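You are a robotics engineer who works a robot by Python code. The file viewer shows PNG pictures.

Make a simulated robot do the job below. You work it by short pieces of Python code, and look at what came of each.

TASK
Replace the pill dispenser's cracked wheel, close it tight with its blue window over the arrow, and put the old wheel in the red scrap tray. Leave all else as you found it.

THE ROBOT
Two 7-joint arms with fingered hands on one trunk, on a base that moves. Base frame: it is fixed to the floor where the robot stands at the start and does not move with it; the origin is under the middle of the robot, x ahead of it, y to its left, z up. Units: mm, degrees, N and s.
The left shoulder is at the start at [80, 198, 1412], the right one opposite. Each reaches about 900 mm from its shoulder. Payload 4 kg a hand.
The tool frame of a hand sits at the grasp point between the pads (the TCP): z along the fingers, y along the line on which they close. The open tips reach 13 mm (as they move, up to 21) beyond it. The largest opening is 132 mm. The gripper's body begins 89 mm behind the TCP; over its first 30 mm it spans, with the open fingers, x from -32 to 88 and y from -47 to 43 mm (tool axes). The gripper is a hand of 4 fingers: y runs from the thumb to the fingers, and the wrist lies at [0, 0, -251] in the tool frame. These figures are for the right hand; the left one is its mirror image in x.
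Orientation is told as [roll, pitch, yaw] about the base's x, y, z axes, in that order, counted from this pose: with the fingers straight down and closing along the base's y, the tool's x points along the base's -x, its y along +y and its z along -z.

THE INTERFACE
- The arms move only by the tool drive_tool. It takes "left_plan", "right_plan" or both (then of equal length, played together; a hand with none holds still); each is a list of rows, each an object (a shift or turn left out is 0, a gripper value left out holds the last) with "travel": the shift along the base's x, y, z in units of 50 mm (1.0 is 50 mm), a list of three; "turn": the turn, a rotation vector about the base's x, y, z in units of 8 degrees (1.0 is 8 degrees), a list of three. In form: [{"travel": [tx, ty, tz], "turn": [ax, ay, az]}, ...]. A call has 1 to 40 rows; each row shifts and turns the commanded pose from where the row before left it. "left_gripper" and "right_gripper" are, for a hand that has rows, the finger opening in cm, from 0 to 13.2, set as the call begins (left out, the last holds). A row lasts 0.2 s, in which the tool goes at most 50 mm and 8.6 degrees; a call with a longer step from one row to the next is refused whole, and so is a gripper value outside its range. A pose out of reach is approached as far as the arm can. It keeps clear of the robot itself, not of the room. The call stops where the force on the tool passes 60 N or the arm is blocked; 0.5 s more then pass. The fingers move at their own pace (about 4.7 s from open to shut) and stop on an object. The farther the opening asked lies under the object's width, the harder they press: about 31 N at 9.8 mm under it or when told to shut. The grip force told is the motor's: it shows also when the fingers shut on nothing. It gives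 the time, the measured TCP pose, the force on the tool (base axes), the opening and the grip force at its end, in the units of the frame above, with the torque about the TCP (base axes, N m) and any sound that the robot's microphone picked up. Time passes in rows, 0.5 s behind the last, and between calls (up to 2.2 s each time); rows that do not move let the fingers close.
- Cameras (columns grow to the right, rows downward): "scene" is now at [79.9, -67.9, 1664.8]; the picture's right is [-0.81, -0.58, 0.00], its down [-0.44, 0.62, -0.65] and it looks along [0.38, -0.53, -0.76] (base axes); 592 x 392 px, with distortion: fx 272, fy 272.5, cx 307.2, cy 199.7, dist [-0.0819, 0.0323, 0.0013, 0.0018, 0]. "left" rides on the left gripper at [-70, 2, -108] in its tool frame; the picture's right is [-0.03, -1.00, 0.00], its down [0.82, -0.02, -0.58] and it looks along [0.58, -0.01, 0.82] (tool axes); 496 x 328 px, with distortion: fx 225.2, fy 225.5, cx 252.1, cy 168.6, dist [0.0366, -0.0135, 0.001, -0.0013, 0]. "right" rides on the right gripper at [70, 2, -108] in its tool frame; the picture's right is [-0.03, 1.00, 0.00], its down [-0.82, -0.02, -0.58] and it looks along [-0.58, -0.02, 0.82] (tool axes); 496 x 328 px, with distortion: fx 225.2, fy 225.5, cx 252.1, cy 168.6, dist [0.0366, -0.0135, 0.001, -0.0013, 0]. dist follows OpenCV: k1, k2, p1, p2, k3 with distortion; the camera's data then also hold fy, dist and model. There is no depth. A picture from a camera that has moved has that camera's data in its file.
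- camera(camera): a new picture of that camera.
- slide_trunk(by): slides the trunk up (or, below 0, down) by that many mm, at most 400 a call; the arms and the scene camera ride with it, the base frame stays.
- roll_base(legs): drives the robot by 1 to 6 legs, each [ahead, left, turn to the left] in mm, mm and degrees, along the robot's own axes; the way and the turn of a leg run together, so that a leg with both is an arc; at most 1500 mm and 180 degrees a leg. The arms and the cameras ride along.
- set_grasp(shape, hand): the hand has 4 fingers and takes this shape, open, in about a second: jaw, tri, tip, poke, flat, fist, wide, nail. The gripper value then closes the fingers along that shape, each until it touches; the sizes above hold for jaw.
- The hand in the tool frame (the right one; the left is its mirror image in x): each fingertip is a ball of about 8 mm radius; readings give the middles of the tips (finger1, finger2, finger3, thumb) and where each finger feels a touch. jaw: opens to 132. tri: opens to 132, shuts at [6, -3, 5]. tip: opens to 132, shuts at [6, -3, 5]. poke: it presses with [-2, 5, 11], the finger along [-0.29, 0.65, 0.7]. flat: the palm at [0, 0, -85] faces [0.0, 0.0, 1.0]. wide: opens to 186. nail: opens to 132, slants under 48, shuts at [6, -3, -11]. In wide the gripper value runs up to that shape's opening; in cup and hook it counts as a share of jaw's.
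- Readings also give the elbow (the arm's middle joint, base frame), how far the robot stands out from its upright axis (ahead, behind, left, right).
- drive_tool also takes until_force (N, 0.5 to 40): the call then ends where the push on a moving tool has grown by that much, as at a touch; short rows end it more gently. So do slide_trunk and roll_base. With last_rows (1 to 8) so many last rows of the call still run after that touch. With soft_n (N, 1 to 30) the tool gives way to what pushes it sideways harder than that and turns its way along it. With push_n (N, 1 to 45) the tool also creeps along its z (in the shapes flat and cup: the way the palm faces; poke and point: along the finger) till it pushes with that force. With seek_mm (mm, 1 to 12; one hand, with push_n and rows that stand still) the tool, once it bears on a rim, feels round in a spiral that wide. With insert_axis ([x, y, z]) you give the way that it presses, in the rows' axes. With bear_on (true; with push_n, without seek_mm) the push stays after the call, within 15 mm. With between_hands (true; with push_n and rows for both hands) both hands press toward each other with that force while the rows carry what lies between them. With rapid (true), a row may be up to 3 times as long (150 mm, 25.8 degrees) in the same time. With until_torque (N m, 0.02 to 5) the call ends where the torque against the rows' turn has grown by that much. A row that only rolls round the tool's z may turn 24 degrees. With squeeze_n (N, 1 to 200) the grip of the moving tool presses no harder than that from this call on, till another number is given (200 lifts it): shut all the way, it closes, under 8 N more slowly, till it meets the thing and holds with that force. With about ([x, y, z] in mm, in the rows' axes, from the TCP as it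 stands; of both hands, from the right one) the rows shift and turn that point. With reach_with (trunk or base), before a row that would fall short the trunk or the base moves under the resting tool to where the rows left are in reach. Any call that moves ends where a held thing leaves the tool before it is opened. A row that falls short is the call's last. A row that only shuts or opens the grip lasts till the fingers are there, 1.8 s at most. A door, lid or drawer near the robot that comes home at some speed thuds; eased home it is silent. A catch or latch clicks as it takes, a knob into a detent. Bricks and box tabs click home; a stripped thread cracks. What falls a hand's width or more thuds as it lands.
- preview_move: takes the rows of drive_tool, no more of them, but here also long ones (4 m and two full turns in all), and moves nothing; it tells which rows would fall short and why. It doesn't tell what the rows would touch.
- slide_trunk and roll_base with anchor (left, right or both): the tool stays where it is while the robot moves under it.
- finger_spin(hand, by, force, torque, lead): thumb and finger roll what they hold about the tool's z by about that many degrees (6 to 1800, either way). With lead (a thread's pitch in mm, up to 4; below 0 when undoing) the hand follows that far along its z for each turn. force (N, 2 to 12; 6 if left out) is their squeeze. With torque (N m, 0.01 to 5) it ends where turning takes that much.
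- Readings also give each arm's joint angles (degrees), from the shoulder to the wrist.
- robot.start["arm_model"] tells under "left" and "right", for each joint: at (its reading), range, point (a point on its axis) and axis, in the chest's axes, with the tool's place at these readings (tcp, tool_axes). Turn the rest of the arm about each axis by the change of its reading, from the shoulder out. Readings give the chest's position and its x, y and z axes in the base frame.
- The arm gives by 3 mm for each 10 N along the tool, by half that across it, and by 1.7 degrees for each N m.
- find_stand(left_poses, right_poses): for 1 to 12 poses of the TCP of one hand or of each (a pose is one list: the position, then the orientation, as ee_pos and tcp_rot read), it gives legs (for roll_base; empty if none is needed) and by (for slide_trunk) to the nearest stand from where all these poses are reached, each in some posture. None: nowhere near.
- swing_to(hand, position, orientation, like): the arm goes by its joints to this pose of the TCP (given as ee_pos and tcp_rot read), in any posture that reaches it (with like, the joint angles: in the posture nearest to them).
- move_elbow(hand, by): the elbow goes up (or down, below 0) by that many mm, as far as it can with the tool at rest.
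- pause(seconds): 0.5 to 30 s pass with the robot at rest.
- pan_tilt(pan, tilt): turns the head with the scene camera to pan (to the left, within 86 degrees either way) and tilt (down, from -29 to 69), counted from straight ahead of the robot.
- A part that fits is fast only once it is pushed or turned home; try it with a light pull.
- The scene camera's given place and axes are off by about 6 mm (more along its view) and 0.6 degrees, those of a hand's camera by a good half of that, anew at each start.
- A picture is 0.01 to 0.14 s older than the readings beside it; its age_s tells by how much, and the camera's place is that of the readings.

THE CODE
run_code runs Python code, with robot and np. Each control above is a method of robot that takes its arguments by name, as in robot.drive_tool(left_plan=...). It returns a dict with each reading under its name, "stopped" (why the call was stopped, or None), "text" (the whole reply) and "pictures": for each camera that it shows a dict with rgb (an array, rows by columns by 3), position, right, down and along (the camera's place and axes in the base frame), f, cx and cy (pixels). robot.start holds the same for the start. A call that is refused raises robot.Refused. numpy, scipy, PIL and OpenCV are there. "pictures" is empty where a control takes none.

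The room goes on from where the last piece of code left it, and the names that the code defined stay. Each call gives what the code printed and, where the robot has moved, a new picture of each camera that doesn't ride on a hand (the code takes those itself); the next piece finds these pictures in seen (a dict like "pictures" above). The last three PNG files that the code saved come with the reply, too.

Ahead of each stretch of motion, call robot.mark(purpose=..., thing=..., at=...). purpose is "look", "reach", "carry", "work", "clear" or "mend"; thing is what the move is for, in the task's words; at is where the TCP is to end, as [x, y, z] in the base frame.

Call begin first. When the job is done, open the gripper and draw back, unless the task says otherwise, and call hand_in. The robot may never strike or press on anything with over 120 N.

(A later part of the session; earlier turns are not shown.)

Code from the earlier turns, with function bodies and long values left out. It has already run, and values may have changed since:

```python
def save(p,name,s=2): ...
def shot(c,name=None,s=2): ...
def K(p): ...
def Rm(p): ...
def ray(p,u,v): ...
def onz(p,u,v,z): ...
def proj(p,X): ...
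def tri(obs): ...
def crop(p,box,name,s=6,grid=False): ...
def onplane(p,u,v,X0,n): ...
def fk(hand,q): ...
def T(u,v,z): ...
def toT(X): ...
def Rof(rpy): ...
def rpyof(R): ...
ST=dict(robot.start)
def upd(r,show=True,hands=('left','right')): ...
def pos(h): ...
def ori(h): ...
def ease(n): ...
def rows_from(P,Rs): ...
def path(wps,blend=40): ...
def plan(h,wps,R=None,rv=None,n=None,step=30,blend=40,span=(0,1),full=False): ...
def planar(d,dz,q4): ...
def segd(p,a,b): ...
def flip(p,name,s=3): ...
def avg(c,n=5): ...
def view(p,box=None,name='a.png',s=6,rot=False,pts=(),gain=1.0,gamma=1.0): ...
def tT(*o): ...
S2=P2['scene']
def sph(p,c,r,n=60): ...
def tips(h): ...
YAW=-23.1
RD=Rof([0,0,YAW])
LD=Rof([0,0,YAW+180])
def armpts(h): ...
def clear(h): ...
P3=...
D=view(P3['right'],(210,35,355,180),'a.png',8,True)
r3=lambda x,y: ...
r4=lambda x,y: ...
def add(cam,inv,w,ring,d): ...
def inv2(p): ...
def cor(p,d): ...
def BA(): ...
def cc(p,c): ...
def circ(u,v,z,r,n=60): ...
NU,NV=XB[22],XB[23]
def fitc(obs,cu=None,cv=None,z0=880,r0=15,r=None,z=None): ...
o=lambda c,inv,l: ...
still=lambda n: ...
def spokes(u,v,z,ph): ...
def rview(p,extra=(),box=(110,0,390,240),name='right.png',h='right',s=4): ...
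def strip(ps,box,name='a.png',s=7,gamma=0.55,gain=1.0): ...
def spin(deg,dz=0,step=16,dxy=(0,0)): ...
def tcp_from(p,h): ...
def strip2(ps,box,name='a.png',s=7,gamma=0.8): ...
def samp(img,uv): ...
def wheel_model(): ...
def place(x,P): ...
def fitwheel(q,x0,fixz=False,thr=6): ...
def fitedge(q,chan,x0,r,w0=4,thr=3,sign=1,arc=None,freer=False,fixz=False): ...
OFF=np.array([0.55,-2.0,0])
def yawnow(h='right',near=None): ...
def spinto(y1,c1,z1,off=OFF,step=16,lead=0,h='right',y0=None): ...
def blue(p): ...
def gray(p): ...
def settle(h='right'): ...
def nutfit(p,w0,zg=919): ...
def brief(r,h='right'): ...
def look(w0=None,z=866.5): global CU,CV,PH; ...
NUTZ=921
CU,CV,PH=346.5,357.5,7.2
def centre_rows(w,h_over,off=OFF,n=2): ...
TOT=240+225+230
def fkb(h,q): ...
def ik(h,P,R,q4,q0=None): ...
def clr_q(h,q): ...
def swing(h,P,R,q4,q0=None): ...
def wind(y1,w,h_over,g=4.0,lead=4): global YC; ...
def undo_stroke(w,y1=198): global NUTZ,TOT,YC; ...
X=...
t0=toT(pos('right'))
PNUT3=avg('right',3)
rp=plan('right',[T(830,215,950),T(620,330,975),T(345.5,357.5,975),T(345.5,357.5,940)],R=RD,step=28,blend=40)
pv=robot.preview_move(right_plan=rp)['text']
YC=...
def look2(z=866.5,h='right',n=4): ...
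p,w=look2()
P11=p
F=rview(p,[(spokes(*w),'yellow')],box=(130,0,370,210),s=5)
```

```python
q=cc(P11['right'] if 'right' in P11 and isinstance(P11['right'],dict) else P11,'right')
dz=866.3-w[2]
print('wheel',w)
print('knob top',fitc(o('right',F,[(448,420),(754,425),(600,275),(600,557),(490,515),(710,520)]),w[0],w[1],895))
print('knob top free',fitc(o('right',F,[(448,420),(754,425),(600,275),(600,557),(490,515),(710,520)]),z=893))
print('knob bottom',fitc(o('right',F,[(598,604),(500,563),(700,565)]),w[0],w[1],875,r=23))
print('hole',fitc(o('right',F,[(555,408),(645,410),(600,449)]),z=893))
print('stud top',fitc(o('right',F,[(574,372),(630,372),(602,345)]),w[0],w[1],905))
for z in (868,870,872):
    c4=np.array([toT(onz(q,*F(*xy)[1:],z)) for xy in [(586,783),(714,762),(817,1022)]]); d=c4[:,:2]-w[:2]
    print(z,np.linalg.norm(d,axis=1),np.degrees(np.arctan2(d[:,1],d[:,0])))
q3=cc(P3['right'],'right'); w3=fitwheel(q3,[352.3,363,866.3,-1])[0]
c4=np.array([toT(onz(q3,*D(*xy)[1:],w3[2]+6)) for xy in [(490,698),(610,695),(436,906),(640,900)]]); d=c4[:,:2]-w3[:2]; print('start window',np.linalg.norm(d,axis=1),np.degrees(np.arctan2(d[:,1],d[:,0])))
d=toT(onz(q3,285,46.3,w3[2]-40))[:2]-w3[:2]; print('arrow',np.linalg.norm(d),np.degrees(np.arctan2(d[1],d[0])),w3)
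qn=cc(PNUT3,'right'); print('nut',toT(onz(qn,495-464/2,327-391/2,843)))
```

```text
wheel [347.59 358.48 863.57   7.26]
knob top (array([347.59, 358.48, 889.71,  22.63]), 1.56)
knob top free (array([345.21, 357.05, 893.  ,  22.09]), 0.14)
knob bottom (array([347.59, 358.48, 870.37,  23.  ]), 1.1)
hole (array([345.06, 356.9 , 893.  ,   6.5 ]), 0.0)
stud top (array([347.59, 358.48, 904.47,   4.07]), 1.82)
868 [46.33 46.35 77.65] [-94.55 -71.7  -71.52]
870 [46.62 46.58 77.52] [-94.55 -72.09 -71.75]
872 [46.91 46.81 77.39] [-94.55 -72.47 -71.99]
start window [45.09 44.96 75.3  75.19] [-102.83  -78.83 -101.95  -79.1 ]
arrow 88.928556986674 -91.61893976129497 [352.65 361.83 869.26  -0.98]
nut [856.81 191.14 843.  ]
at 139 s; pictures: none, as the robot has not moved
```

```python
brief(robot.drive_tool(right_plan=plan('right',[T(346,358.6,889.5)],R=RD,n=6),right_gripper=4.8))
p,w=look2(); P12=p
F=rview(p,[(spokes(*w),'yellow'),(circ(w[0],w[1],w[2]+27,22.5),'cyan'),(circ(w[0],w[1],w[2]+7,23),'cyan')])
```

```text
t 140.6 None T [346.1 358.1 889.8] [0.0, -0.3, -23.2] F [0.6, 0.1, -0.1] M [0.03, 0.01, 0.0] w 47.3 g 0.0 q4,7 44.3 77.9 clr 65
   wheel (array([347.26, 357.59, 867.49,   7.25]), 119, 0.42) tcp [345.77 358.93 890.88] tcp-wheel [-1.49  1.34 23.39]
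at 141 s; pictures: scene, right.png
```

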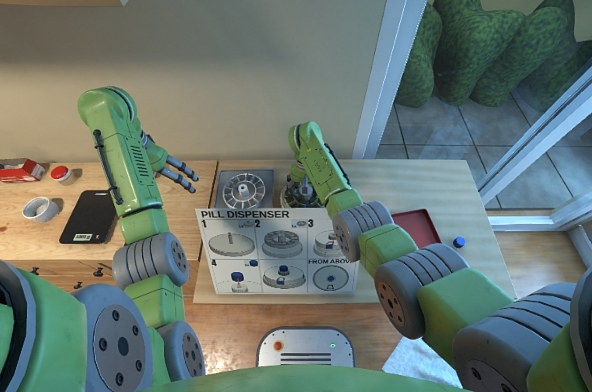

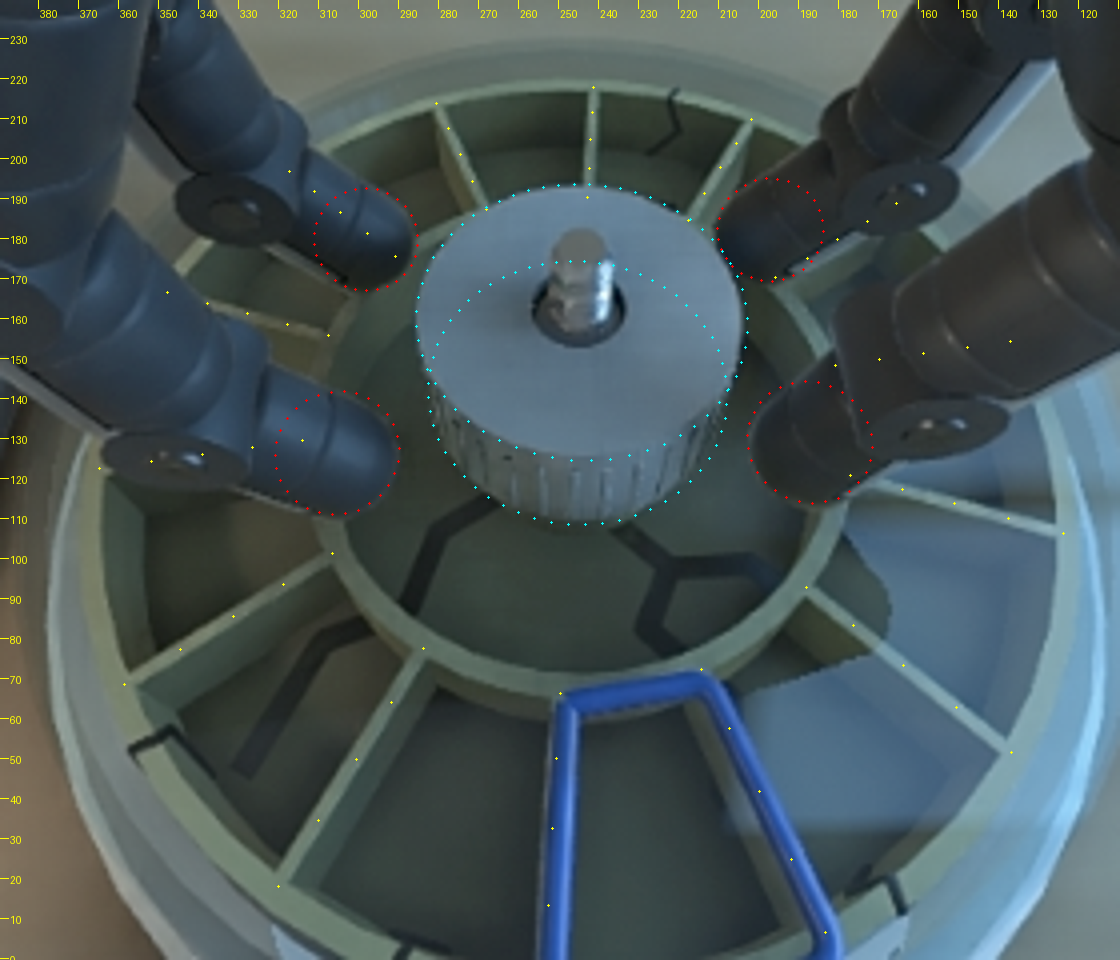

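```python
r=brief(robot.drive_tool(right_plan=still(1),right_gripper=0,squeeze_n=15)); print(r['right_fingertips'])
p,w=look2(); P13=p; LID_REL=toT(pos('right'))-w[:3]; W13=w
robot.mark(purpose='carry',thing='lid (set aside on the table)',at=T(572,382,863).round().tolist())
r=brief(robot.drive_tool(right_plan=[dict(travel=[0,0,d/50]) for d in (2,3,5,5,5,5,5,5)],until_force=5))
if not r['stopped']: r=brief(robot.drive_tool(right_plan=[dict(travel=[0,0,d/50]) for d in (10,15,15,8)]))
p,w=look2(); P14=p
rview(p,[(spokes(*w),'yellow')],box=(60,0,440,260),s=3)
PL=avg('left',3); view(PL,(0,40,260,240),'left.png',4,True)
```

```text
t 142.0 None T [346.4 357.8 889.3] [0.0, -0.3, -23.2] F [0.03, 0.1, 0.34] M [0.01, -0.01, 0.0] w 23.9 g 10.8 q4,7 44.3 77.9 clr 64
     right_touch : [[13.6, 17.9, 4.5], [-14.9, 13.9, 4.7], [-13.8, -14.4, 5.9], [15.5, -15.5, 5.2]]
[[18.5, 21.2, 4.3], [-17.6, 18.3, 4.9], [-18.7, -18.9, 5.0], [18.5, -19.7, 5.6]]
   wheel (array([347.2 , 357.56, 867.44,   7.22]), 121, 0.44) tcp [346.   358.52 890.43] tcp-wheel [-1.2   0.96 22.99]
t 144.0 None T [344.8 356.7 924.9] [0.1, -0.5, -23.1] F [-0.7, -0.3, 0.4] M [0.01, -0.02, 0.01] w 24.3 g 14.9 q4,7 48.8 73.3 clr 79
     right_touch : [[14.1, 16.9, 5.0], [-14.5, 13.4, 4.6], [-14.1, -14.6, 3.9], [16.4, -16.5, 5.1]]
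t 145.0 None T [345.6 357.5 972.4] [0.2, -0.5, -23.1] F [0.5, -0.9, -0.5] M [-0.01, 0.03, 0.01] w 24.3 g 14.8 q4,7 52.3 66.9 clr 99
     right_touch : [[14.3, 18.0, 5.3], [-15.4, 13.6, 5.1], [-14.5, -15.1, 4.9], [16.1, -16.8, 5.1]]
   wheel (array([346.72, 357.71, 868.05,   7.4 ]), 120, 0.2) tcp [344.33 359.21 972.32] tcp-wheel [ -2.39   1.5  104.27]
at 145 s; pictures: scene, right.png, left.png
```

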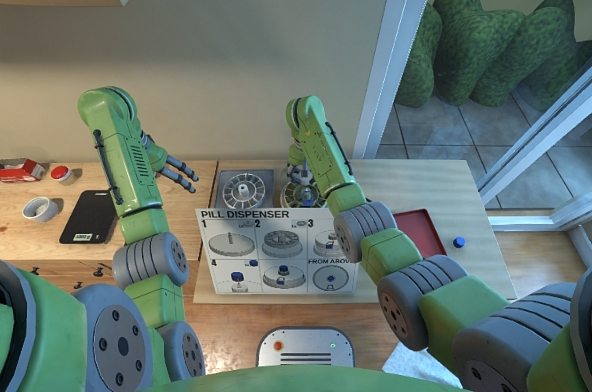

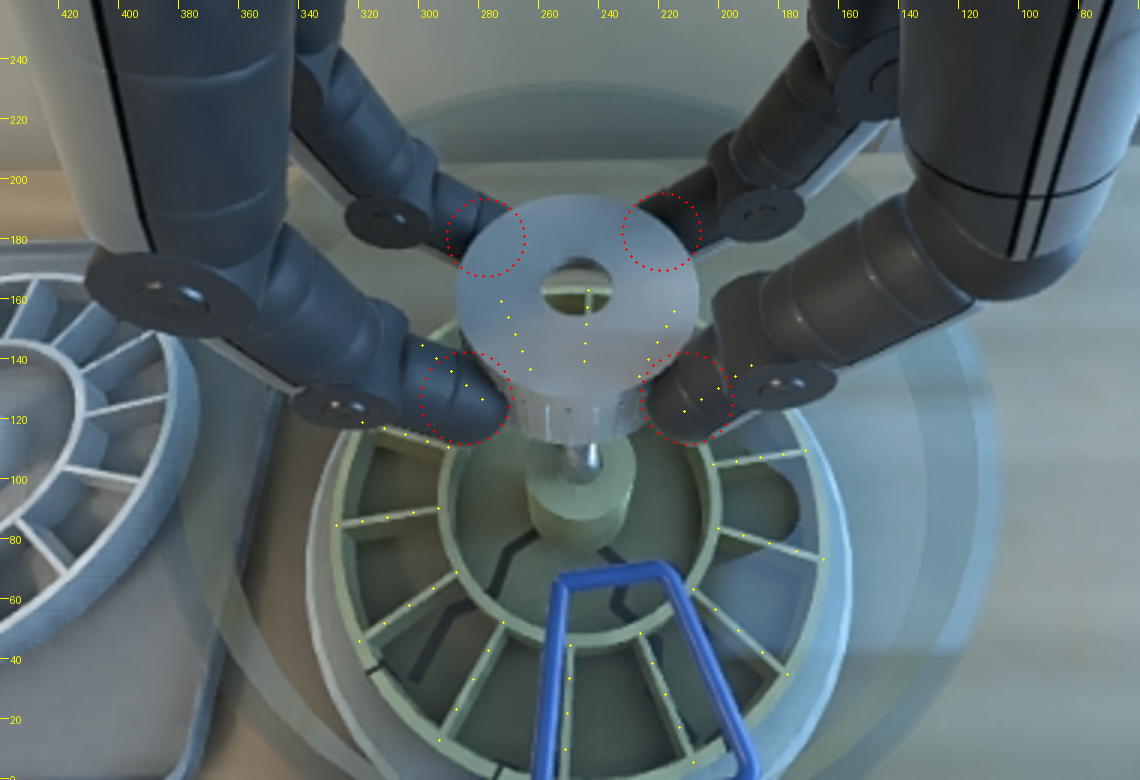

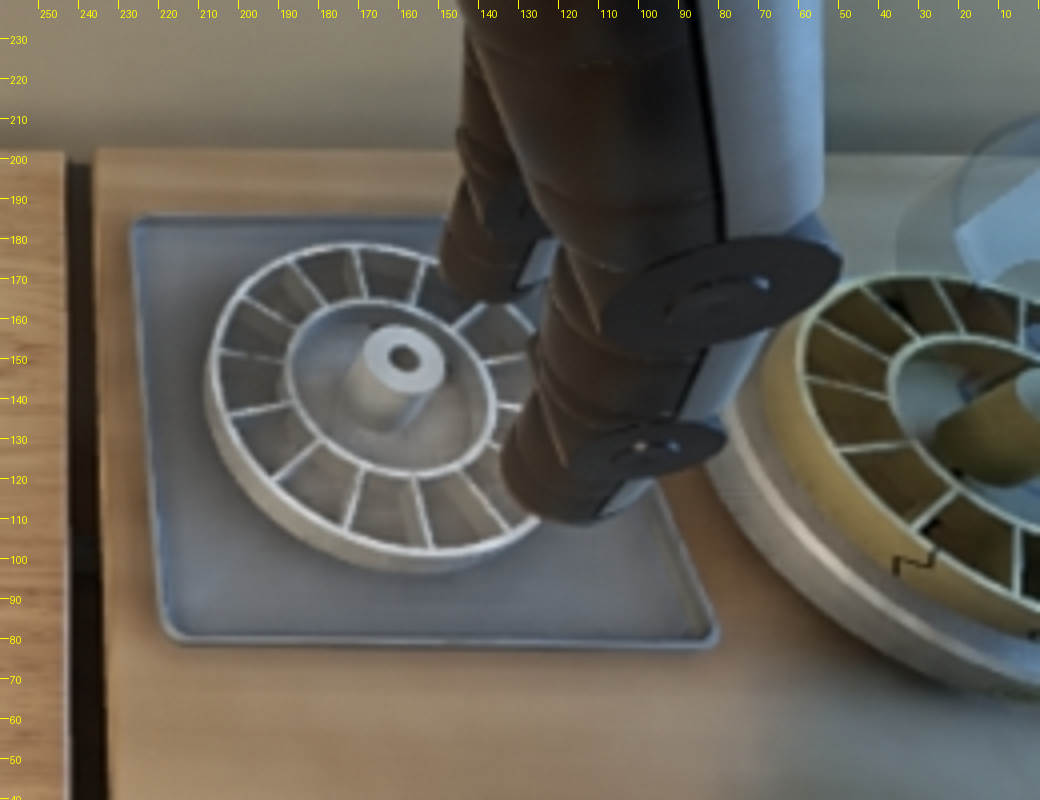

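```python
rp=plan('right',[T(568,383,975),T(568,383,880)],R=RD,step=22,blend=45)
pv=robot.preview_move(right_plan=rp+[dict(travel=[0,0,-0.4])])['text']; print(len(rp),pv)
if pv.startswith('every'):
    brief(robot.drive_tool(right_plan=rp)); settle()
    r=brief(robot.drive_tool(right_plan=[dict(travel=[0,0,-2.5/50])]*10,until_force=2.5))
    p=avg('right',3); print(settle()); rview(p,box=(0,0,496,328),s=2); P15=p
```

```text
14 every row is in reach
right fingertips at the last pose, as now bent (base frame): [[566.0, -805.0, 856.0], [599.0, -821.0, 855.0], [585.0, -854.0, 857.0], [550.0, -841.0, 856.0]]
t 149.0 None T [571.3 381.8 879.6] [-0.1, 0.2, -23.1] F [0.1, -0.1, -0.2] M [0.0, -0.01, -0.03] w 24.3 g 15.0 q4,7 44.6 54.2 clr 87
     right_touch : [[14.0, 16.0, 5.2], [-14.9, 13.2, 4.7], [-13.8, -15.5, 4.8], [15.9, -15.6, 5.1]]
t 151.4 stopped in row 10 (right hand): the force on the tool changed by as much as was asked; the commanded pose now lies on the row's line, as far along as the tool got T [568.7 381.3 861.9] [-0.2, 0.2, -23.1] F [-0.3, 0.5, -0.5] M [0.05, -0.02, -0.01] w 25.2 g 15.2 q4,7 41.0 56.9 clr 84
     right_touch : [[14.2, 16.6, 5.4], [-14.9, 14.9, 3.6], [-14.2, -14.8, 4.5], [16.4, -16.1, 4.6]]
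     stopped in row 10 (right hand) : the force on the tool changed by as much as was asked; the commanded pose now lies on the row's line, as far along as the tool got
[567.7  383.22 861.56]
at 151 s; pictures: scene, right.png
```

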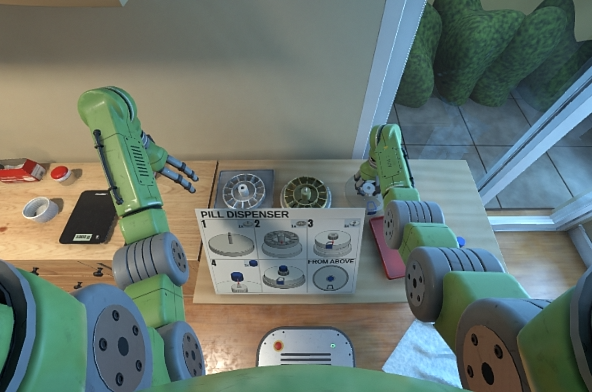

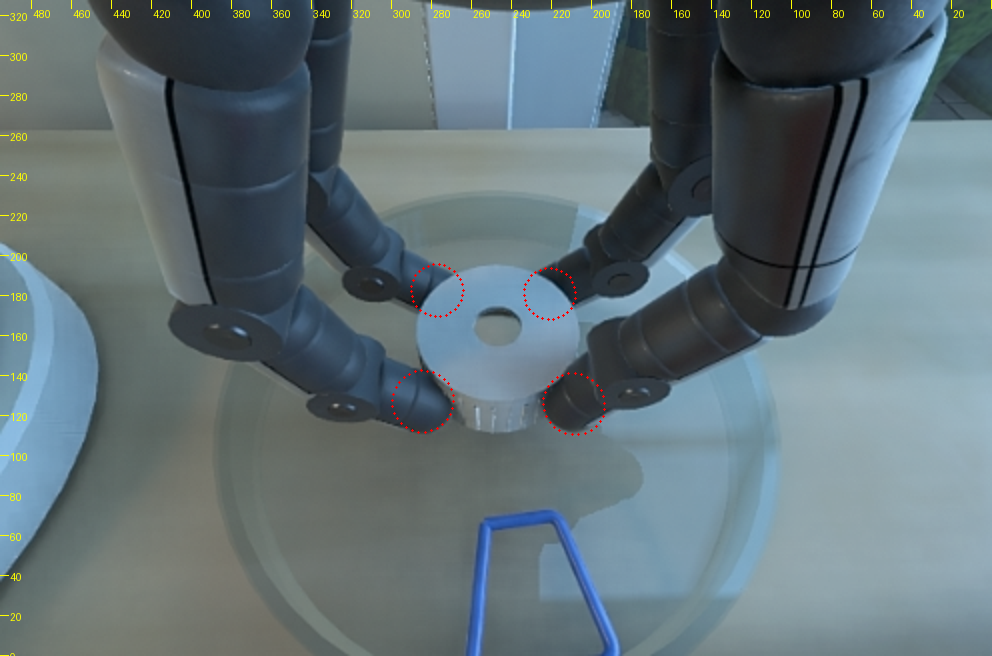

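```python
LID_POSE=np.array([568.2,382.3,861.7])
robot.mark(purpose='reach',thing='cracked wheel (right hand) and new wheel (left hand)',at=T(346,358,883).round().tolist())
t0=toT(pos('right')); settle('left')
rp=still(4)+plan('right',[T(t0[0],t0[1],945),T(345.5,358,950),T(345.5,358,935)],R=RD,n=14,blend=45)
lp=plan('left',[T(90,375,1030),T(125,387,925)],R=LD,n=18,blend=80)
pv=robot.preview_move(right_plan=rp,left_plan=lp)['text']; print(len(rp),pv)
if pv.startswith('every'):
    r=robot.drive_tool(right_plan=rp,left_plan=lp,right_gripper=4.8,left_gripper=4.5); brief(r); brief(r,'left')
p,w=look2(); P16=p
F=rview(p,[(spokes(*w),'yellow'),(circ(w[0],w[1],w[2]+20.5,16),'cyan')])
PL=avg('left',4); wn=fitwheel(cc(PL,'left'),[NU,NV,841.6,-88.9]); tl=settle('left'); print(wn,tl,ST['left_fingertips'],ST['chest position']); wn=wn[0]
G=rview(PL,[(spokes(*wn),'red'),(circ(wn[0],wn[1],wn[2]+20.5,16),'cyan')],name='left.png',h='left')
```

```text
18 every row is in reach
left fingertips at the last pose, as now bent (base frame): [[707.0, -487.0, 921.0], [741.0, -501.0, 921.0], [799.0, -365.0, 921.0], [766.0, -351.0, 921.0]]
right fingertips at the last pose, as now bent (base frame): [[630.0, -591.0, 930.0], [663.0, -607.0, 931.0], [649.0, -640.0, 930.0], [614.0, -627.0, 930.0]]
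t 156.3 None T [346.6 354.7 933.1] [-0.2, 0.2, -23.1] F [-0.7, 0.6, -0.6] M [0.04, 0.02, 0.0] w 48.7 g 0.0 q4,7 50.5 71.6 clr 82
t 156.3 None T [126.7 385.1 927.1] [0.0, 0.1, 156.7] F [-0.5, -0.1, 0.9] M [-0.02, 0.0, -0.02] w 44.5 g 0.1 q4,7 45.1 50.0 clr 79
   wheel (array([347.57, 358.29, 866.03,   7.23]), 160, 0.41) tcp [346.38 357.12 934.44] tcp-wheel [-1.19 -1.17 68.41]
(array([123.68, 387.2 , 842.52, -89.03]), 166, 0.2) [126.53 386.85 925.57] [[-18.9, 30.4, 5.1], [18.1, 31.7, 5.2], [18.0, -30.2, 4.7], [-17.7, -31.3, 6.3]] [99.5, -381.7, 1428.4]
at 156 s; pictures: scene, right.png, left.png
```

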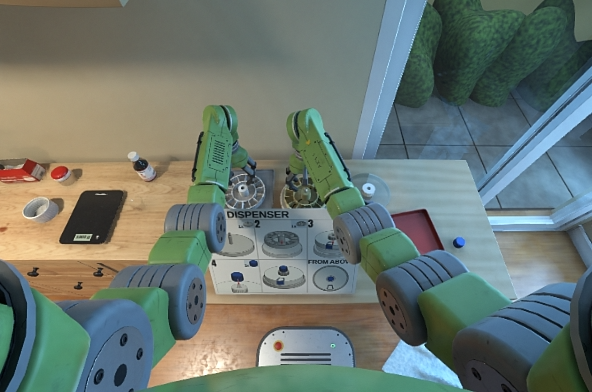

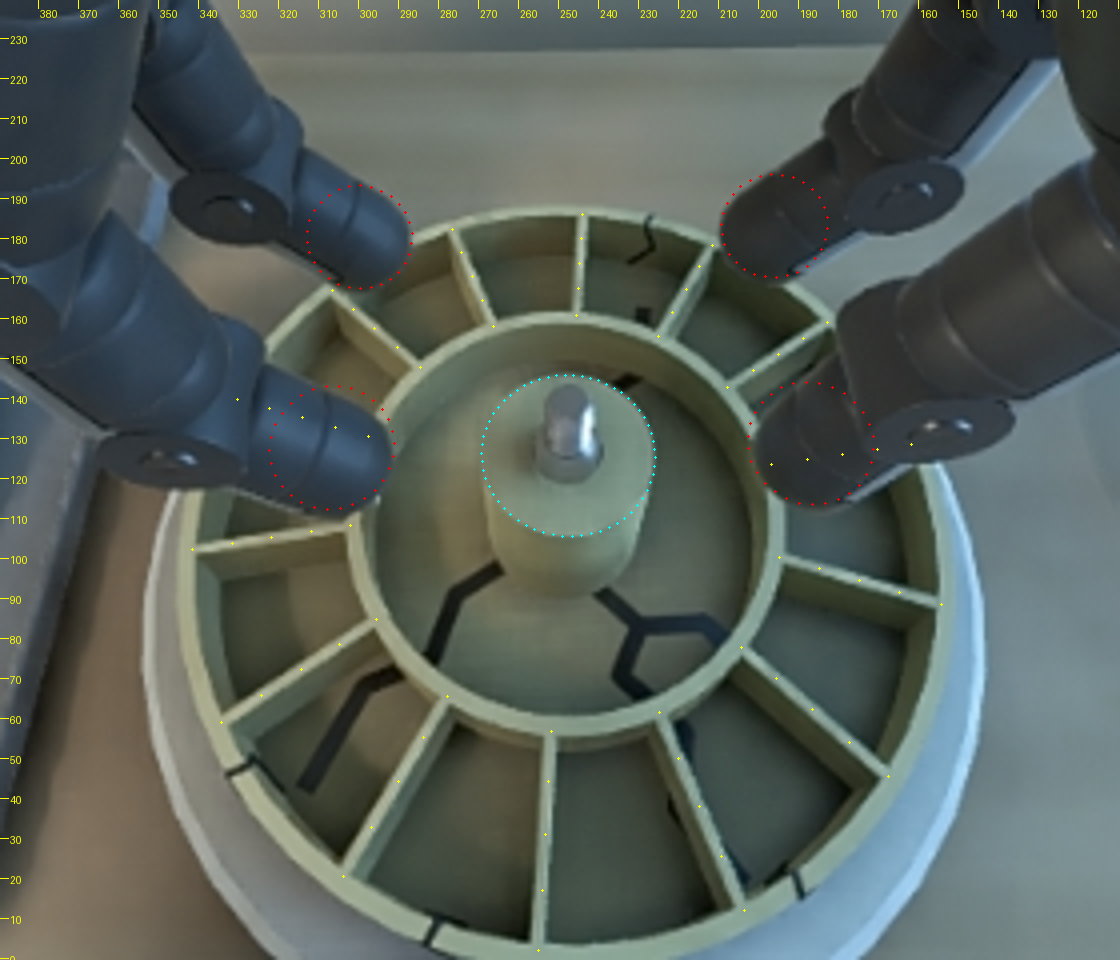

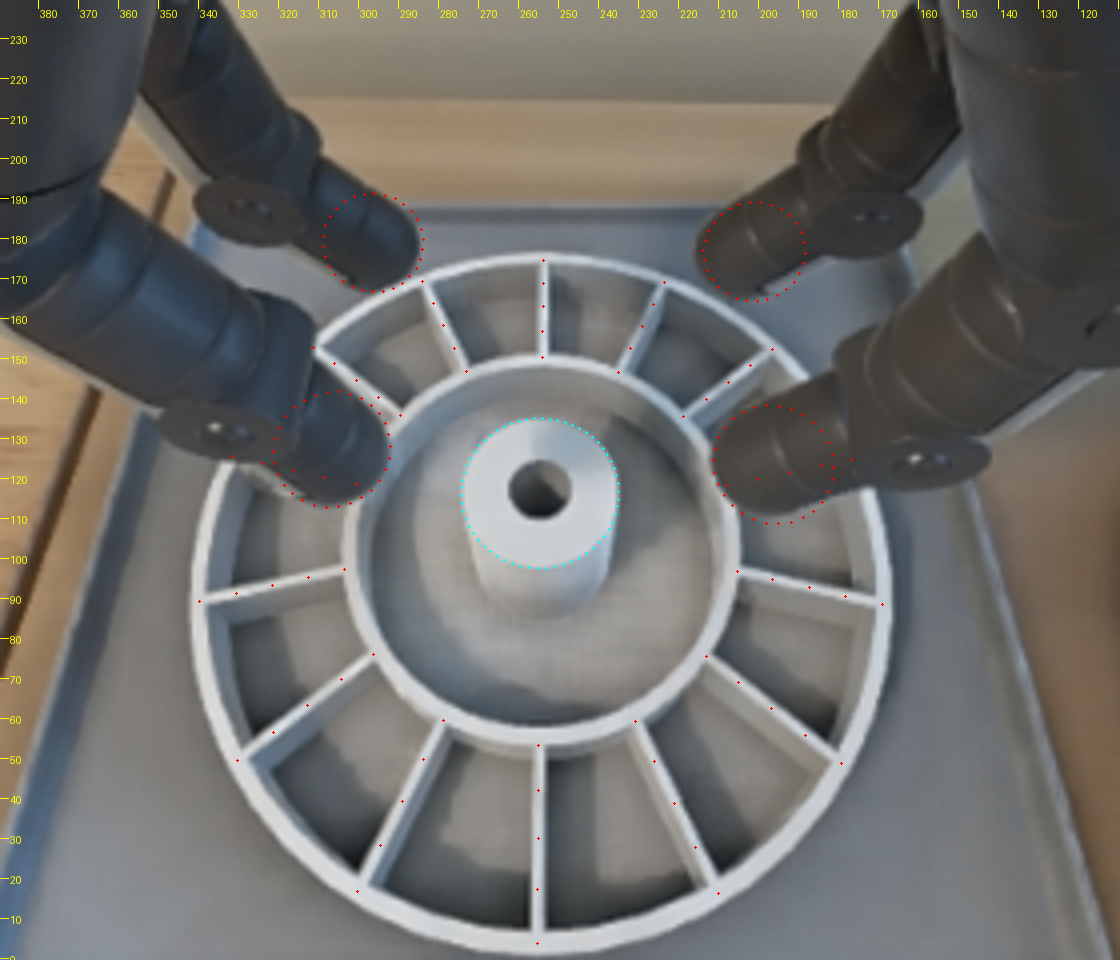

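```python
rp=plan('right',[T(w[0]-1.4,w[1]+0.3,w[2]+16.5)],R=RD,n=7)
lp=plan('left',[T(wn[0]+0.7,wn[1],wn[2]+16)],R=LD,n=7)
pv=robot.preview_move(right_plan=rp,left_plan=lp)['text']; print(pv)
def lookL(x0,n=4):
    p=avg('left',n); w=fitwheel(cc(p,'left'),x0); t=settle('left'); print('   L wheel',w,'tcp',t,'tcp-wheel',t-w[0][:3]); return p,w[0]
if pv.startswith('every'):
    r=robot.drive_tool(right_plan=rp,left_plan=lp,right_gripper=3.2,left_gripper=3.2); brief(r); brief(r,'left')
p,w=look2(); P17=p
F=rview(p,[(spokes(*w),'yellow'),(circ(w[0],w[1],w[2]+20.5,16),'cyan')])
PL,wn=lookL(wn); print(ST['chest position'])
G=rview(PL,[(spokes(*wn),'red'),(circ(wn[0],wn[1],wn[2]+20.5,16),'cyan')],name='left.png',h='left')
```

```text
every row is in reach
left fingertips at the last pose, as now bent (base frame): [[726.0, -445.0, 854.0], [759.0, -459.0, 854.0], [783.0, -402.0, 854.0], [750.0, -388.0, 853.0]]
right fingertips at the last pose, as now bent (base frame): [[636.0, -580.0, 878.0], [669.0, -594.0, 878.0], [645.0, -653.0, 878.0], [610.0, -639.0, 878.0]]
t 158.2 None T [346.5 357.6 882.4] [0.2, -0.2, -23.1] F [0.0, 0.2, -0.1] M [-0.01, 0.02, -0.01] w 31.4 g 0.1 q4,7 43.5 78.8 clr 62
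t 158.2 None T [124.5 385.7 859.1] [0.2, -0.4, 157.2] F [-0.5, -0.5, -0.4] M [0.0, 0.01, 0.0] w 31.7 g 0.1 q4,7 36.0 58.9 clr 58
   wheel (array([347.21, 358.36, 866.94,   7.33]), 114, 0.29) tcp [346.38 359.78 882.73] tcp-wheel [-0.83  1.42 15.79]
   L wheel (array([123.88, 386.59, 841.27, -88.99]), 122, 0.31) tcp [124.48 386.3  858.08] tcp-wheel [ 0.6  -0.29 16.81]
[99.7, -381.7, 1428.4]
at 158 s; pictures: scene, right.png, left.png
```

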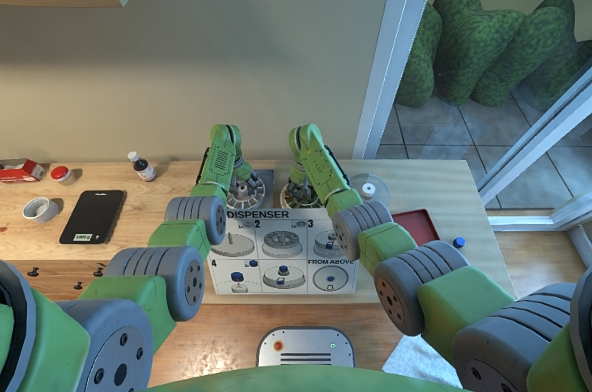

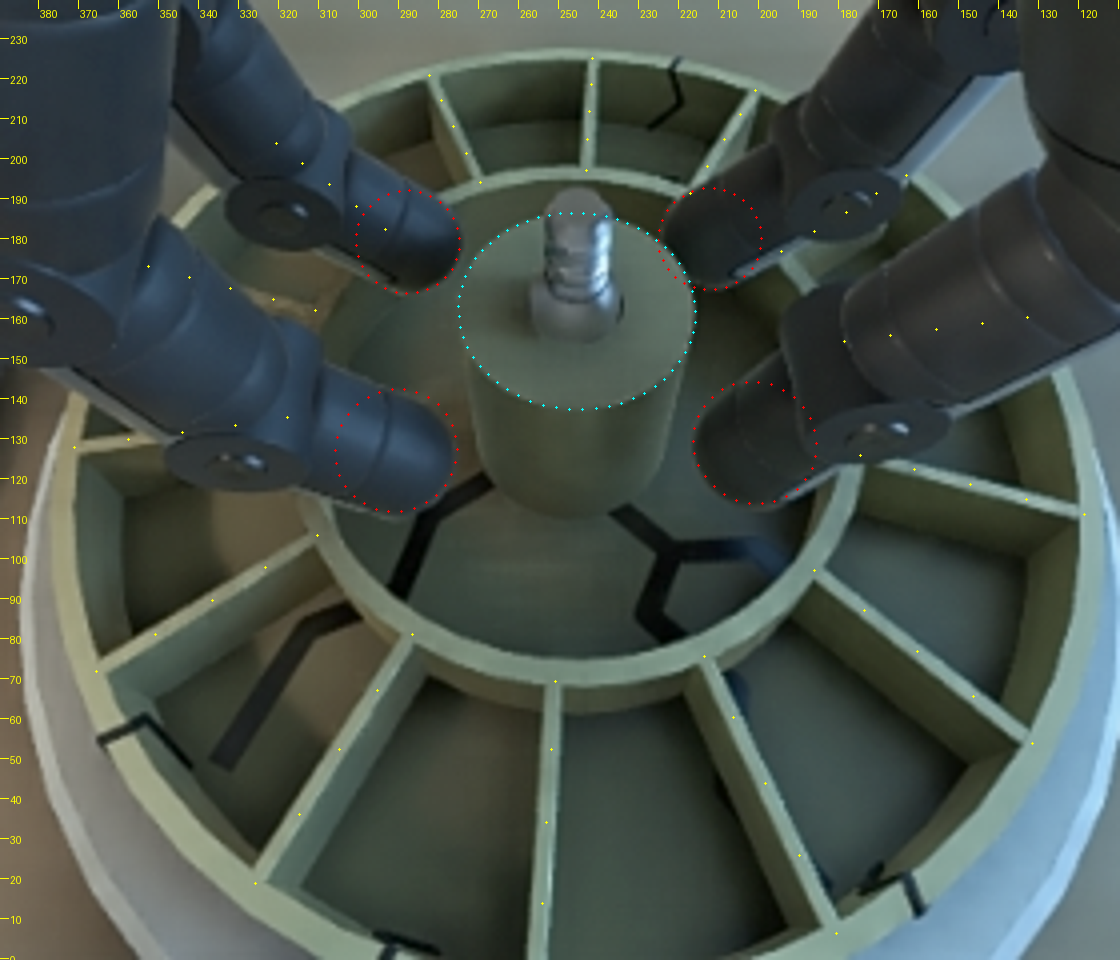

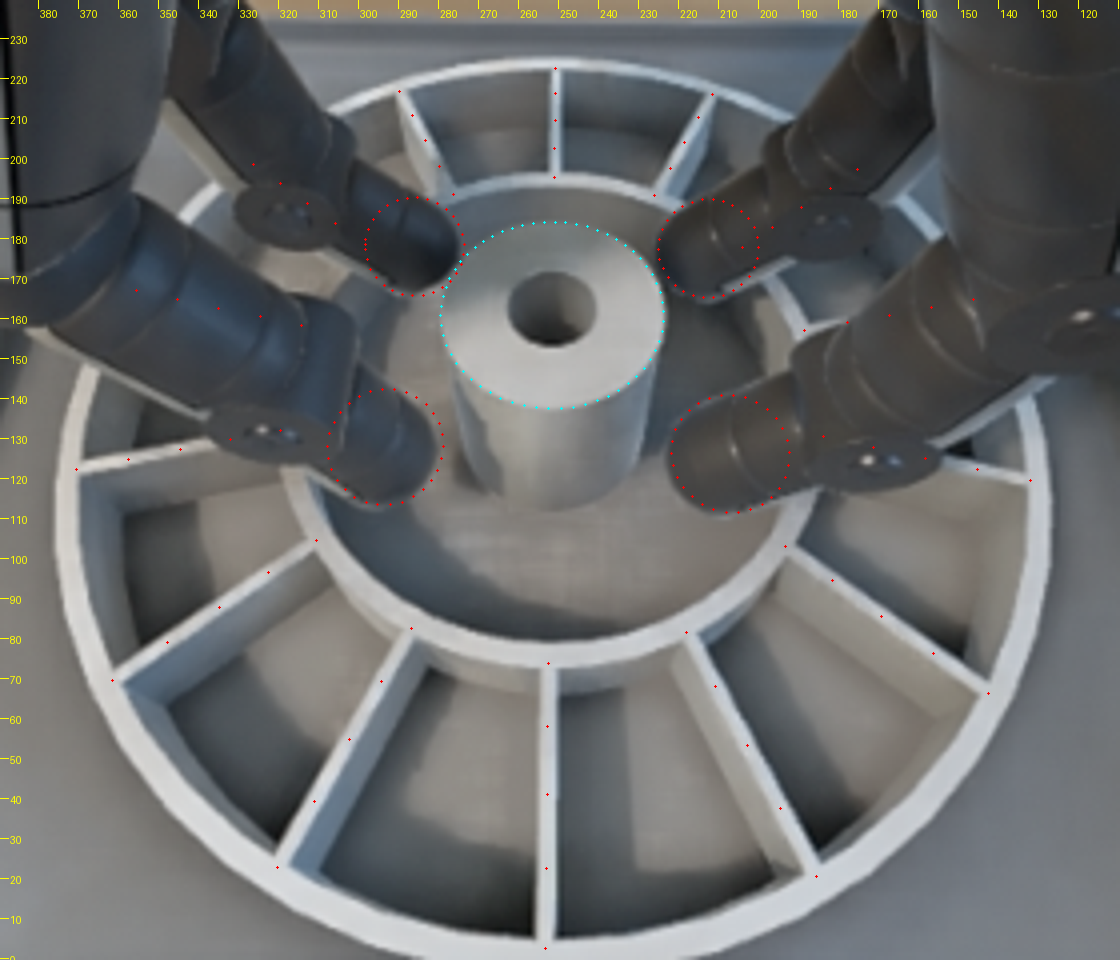

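```python
r=robot.drive_tool(right_plan=still(1),left_plan=still(1),right_gripper=0,left_gripper=0,squeeze_n=10); brief(r); brief(r,'left'); print(r['left_fingertips'],r['right_fingertips'])
p,w=look2(); PL,wn=lookL(wn); PL0=PL
robot.mark(purpose='carry',thing='cracked wheel (to the red scrap tray)',at=T(678,186,860).round().tolist())
up=[dict(travel=[0,0,d/50]) for d in (2,3,5,5,5,5,5,5,5,5,5)]
r=robot.drive_tool(right_plan=up,left_plan=up,until_force=4); brief(r); brief(r,'left')
if not r['stopped']:
    r=robot.drive_tool(right_plan=[dict(travel=[0,0,d/50]) for d in (8,12,12,8)],left_plan=[dict(travel=[0,0,d/50]) for d in (12,20,20,12)]); brief(r); brief(r,'left')
p,w=look2(z=pos('right')[2]-16); PL,wl=lookL([wn[0],wn[1],pos('left')[2]-16.5,wn[3]])
rview(p,[(spokes(*w),'yellow')],box=(0,0,496,328),s=2); rview(PL,[(spokes(*wl),'red')],box=(0,0,496,328),s=2,name='left.png',h='left')
print(fitwheel(cc(PL,'left'),list(wl)+[0,0]),fitwheel(cc(PL0,'left'),list(wn)+[0,0]))
```

```text
t 160.9 None T [346.2 357.2 882.3] [0.1, -0.2, -23.1] F [0.04, -0.9, 0.03] M [-0.04, 0.03, -0.01] w 7.0 g 7.0 q4,7 43.7 78.8 clr 62
     left_touch : [[-13.4, 9.3, 5.2], [14.1, 6.9, 4.2], [13.0, -8.0, 4.2], [-14.7, -7.0, 5.3]]
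     right_touch : [[13.4, 8.9, 4.7], [-14.0, 3.2, 5.1], [-14.2, -5.3, 4.6], [14.8, -10.6, 5.2]]
t 160.9 None T [124.6 385.3 859.5] [0.1, -0.3, 157.2] F [0.03, 0.12, 0.09] M [-0.03, 0.03, 0.0] w 8.5 g 7.1 q4,7 36.4 58.8 clr 57
     left_touch : [[-13.4, 9.3, 5.2], [14.1, 6.9, 4.2], [13.0, -8.0, 4.2], [-14.7, -7.0, 5.3]]
     right_touch : [[13.4, 8.9, 4.7], [-14.0, 3.2, 5.1], [-14.2, -5.3, 4.6], [14.8, -10.6, 5.2]]
[[-18.1, 13.2, 5.1], [17.7, 9.5, 4.0], [18.3, -10.2, 4.0], [-19.4, -9.8, 4.6]] [[18.3, 12.3, 5.1], [-17.9, 6.1, 4.6], [-18.3, -6.7, 4.9], [19.0, -12.6, 5.5]]
   wheel (array([346.47, 357.78, 867.11,   6.33]), 110, 0.29) tcp [346.15 359.38 882.57] tcp-wheel [-0.32  1.6  15.46]
   L wheel (array([124.16, 386.41, 842.25, -85.35]), 112, 0.3) tcp [124.55 385.85 858.51] tcp-wheel [ 0.39 -0.56 16.26]
t 163.6 None T [346.3 356.3 933.5] [0.2, -0.2, -22.6] F [-0.2, -0.3, 0.0] M [-0.01, -0.01, 0.0] w 8.1 g 10.2 q4,7 50.5 71.5 clr 81
     left_touch : [[-13.3, 9.6, 5.4], [13.5, 6.4, 3.3], [12.8, -7.1, 4.0], [-14.6, -7.2, 5.0]]
     right_touch : [[13.5, 9.2, 4.7], [-13.5, 3.3, 3.9], [-14.1, -4.5, 4.9], [15.4, -10.0, 4.7]]
t 163.6 None T [124.1 386.4 909.2] [0.1, -0.3, 157.2] F [-0.7, -0.1, -1.2] M [0.01, -0.01, 0.0] w 7.2 g 9.8 q4,7 43.6 52.2 clr 72
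     left_touch : [[-13.3, 9.6, 5.4], [13.5, 6.4, 3.3], [12.8, -7.1, 4.0], [-14.6, -7.2, 5.0]]
     right_touch : [[13.5, 9.2, 4.7], [-13.5, 3.3, 3.9], [-14.1, -4.5, 4.9], [15.4, -10.0, 4.7]]
t 165.7 None T [345.6 356.1 973. ] [0.1, -0.2, -22.6] F [0.2, 0.1, -0.6] M [-0.01, 0.01, -0.01] w 7.9 g 10.6 q4,7 53.3 65.9 clr 99
     left_touch : [[-13.4, 8.9, 4.4], [14.2, 5.6, 3.8], [12.4, -7.5, 3.5], [-14.8, -6.9, 4.8]]
     right_touch : [[13.8, 8.4, 5.2], [-14.6, 3.0, 3.9], [-14.6, -4.3, 5.0], [15.6, -10.1, 4.5]]
t 165.7 None T [123.4 385.7 971.7] [0.2, -0.3, 157.2] F [-0.1, -0.3, -0.2] M [0.05, -0.02, 0.01] w 6.7 g 10.1 q4,7 47.4 44.0 clr 100
     left_touch : [[-13.4, 8.9, 4.4], [14.2, 5.6, 3.8], [12.4, -7.5, 3.5], [-14.8, -6.9, 4.8]]
     right_touch : [[13.8, 8.4, 5.2], [-14.6, 3.0, 3.9], [-14.6, -4.3, 5.0], [15.6, -10.1, 4.5]]
   wheel (array([346.09, 355.74, 957.39,   7.19]), 109, 0.28) tcp [345.89 357.   972.83] tcp-wheel [-0.2   1.26 15.44]
   L wheel (array([124.42, 388.03, 956.18, -82.74]), 120, 0.52) tcp [124.82 387.19 972.02] tcp-wheel [ 0.4  -0.84 15.84]
(array([124.41, 387.95, 956.65, -83.  ,   0.84,  -1.25]), 122, 0.35) (array([124.25, 384.8 , 845.14, -85.51,   0.66,  -0.61]), 108, 0.2)
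at 166 s; pictures: scene, right.png, left.png
```

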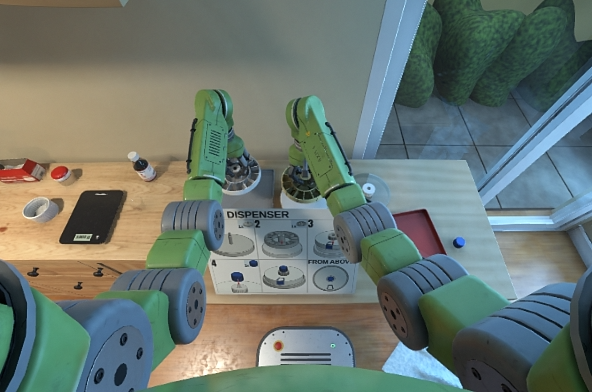

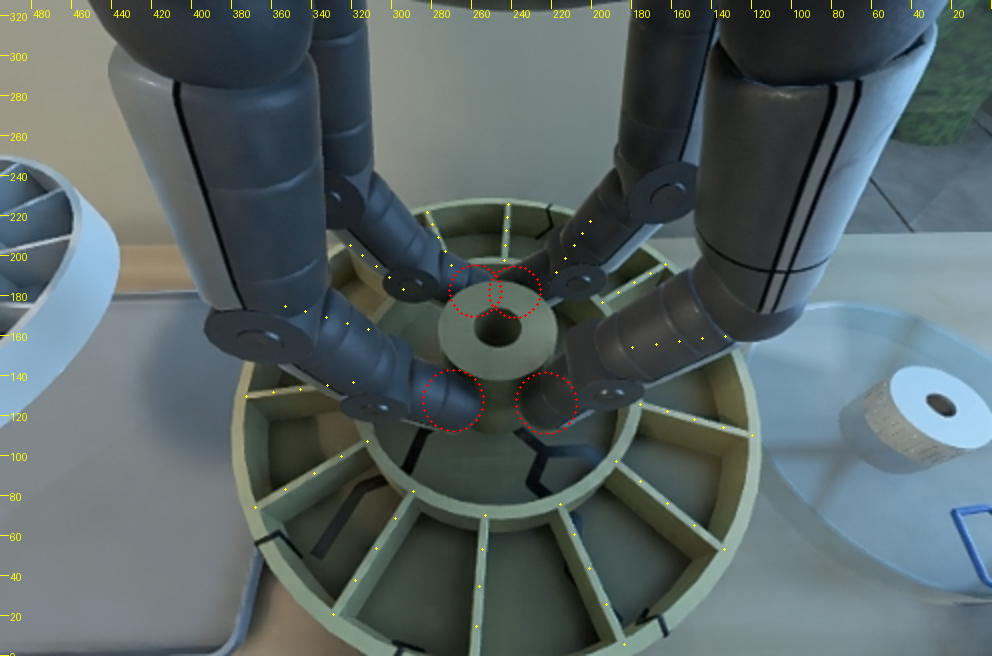

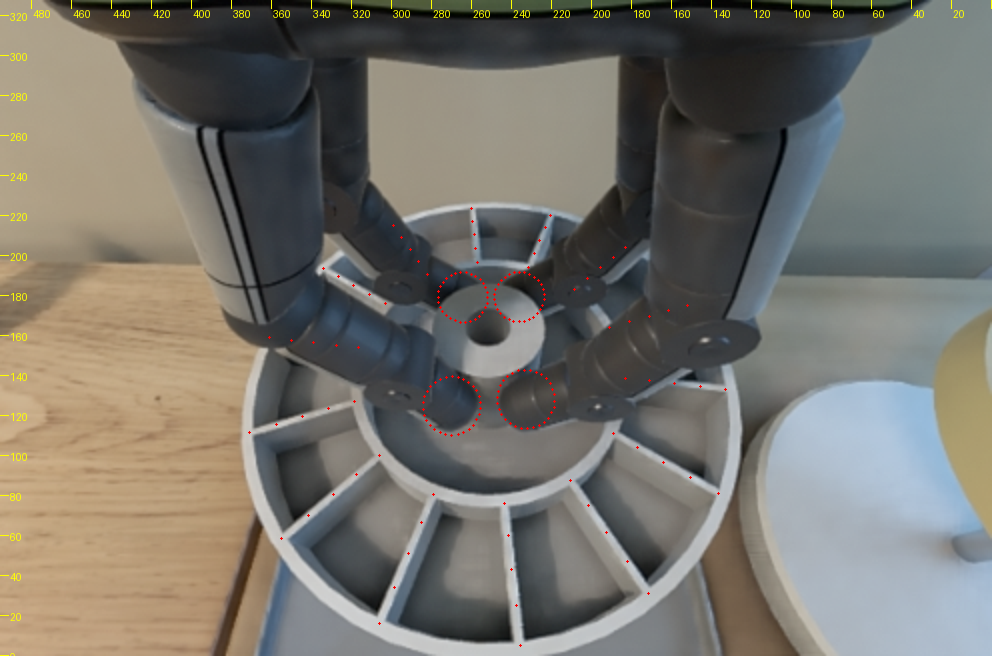

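```python
qs=cc(S2,'scene'); tc=np.array([toT(onz(qs,*uv,838)) for uv in [(371,238.5),(430,228),(391,303),(455,291)]]); print(tc,tc.mean(0)); TC=tc.mean(0)
rp=plan('right',[T(600,340,975),T(TC[0],TC[1],950),T(TC[0],TC[1],876)],R=RD,n=20,blend=60)
lp=plan('left',[T(200,365,972)],R=LD,n=20)
pv=robot.preview_move(right_plan=rp,left_plan=lp)['text']; print(pv)
if pv.startswith('every'):
    r=robot.drive_tool(right_plan=rp,left_plan=lp); brief(r); brief(r,'left')
    p=avg('right',2); rview(p,box=(0,0,496,328),s=2,name='a.png')
    if not r['stopped']: r=brief(robot.drive_tool(right_plan=[dict(travel=[0,0,-2.5/50])]*11,until_force=2.5))
p=avg('right',2); settle(); rview(p,box=(0,0,496,328),s=2)
PL,wl=lookL([200,366,956,wl[3]]); PL1=PL
CU,CV=346.5,358
H=rview(PL,[(spokes(*wl),'red'),(circ(CU,CV,846.5,6,20),'red'),(circ(CU,CV,908.5,4,16),'red'),(circ(CU,CV,846.5,90,120),'red')],box=(0,20,260,230),s=5,name='left.png',h='left')
```

```text
[[563.1  271.94 838.  ]
 [770.09 307.44 838.  ]
 [598.06  68.24 838.  ]
 [800.35  98.21 838.  ]] [682.9  186.46 838.  ]
every row is in reach
left fingertips at the last pose, as now bent (base frame): [[684.0, -487.0, 969.0], [717.0, -499.0, 969.0], [725.0, -483.0, 969.0], [691.0, -467.0, 968.0]]
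right fingertips at the last pose, as now bent (base frame): [[339.0, -842.0, 871.0], [370.0, -862.0, 872.0], [365.0, -873.0, 871.0], [328.0, -865.0, 871.0]]
t 170.9 None T [683.1 185.7 876.9] [0.0, 0.1, -23.1] F [-0.4, -0.1, -0.1] M [-0.03, 0.0, 0.0] w 7.4 g 10.2 q4,7 80.7 24.5 clr 177
     left_touch : [[-12.8, 9.5, 4.1], [14.3, 5.3, 3.9], [12.8, -7.5, 4.1], [-14.4, -6.7, 5.0]]
     right_touch : [[13.9, 9.4, 4.1], [-15.2, 3.4, 4.8], [-13.6, -3.9, 5.9], [14.8, -10.3, 4.3]]
t 170.9 None T [199.3 364.  973.3] [-0.1, -0.3, 156.7] F [0.0, -1.1, -0.3] M [0.01, 0.0, -0.01] w 7.9 g 10.0 q4,7 52.2 49.1 clr 93
     left_touch : [[-12.8, 9.5, 4.1], [14.3, 5.3, 3.9], [12.8, -7.5, 4.1], [-14.4, -6.7, 5.0]]
     right_touch : [[13.9, 9.4, 4.1], [-15.2, 3.4, 4.8], [-13.6, -3.9, 5.9], [14.8, -10.3, 4.3]]
t 173.3 stopped in row 9 (right hand): the force on the tool changed by as much as was asked; the commanded pose now lies on the row's line, as far along as the tool got T [684.  186.2 858. ] [0.0, 0.1, -23.1] F [0.1, -1.0, -0.3] M [-0.02, -0.01, -0.02] w 7.5 g 10.3 q4,7 79.1 27.1 clr 176
     left_touch : [[-12.7, 8.9, 4.2], [13.8, 5.9, 3.4], [13.0, -7.5, 3.2], [-15.4, -7.2, 4.4]]
     right_touch : [[14.0, 9.7, 4.1], [-14.7, 2.9, 5.4], [-14.6, -3.9, 4.7], [15.8, -9.8, 5.1]]
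     stopped in row 9 (right hand) : the force on the tool changed by as much as was asked; the commanded pose now lies on the row's line, as far along as the tool got
   L wheel (array([199.02, 366.  , 957.73, -82.96]), 128, 0.48) tcp [199.17 365.25 973.19] tcp-wheel [ 0.15 -0.75 15.46]
at 173 s; pictures: scene, a.png, right.png, left.png
```

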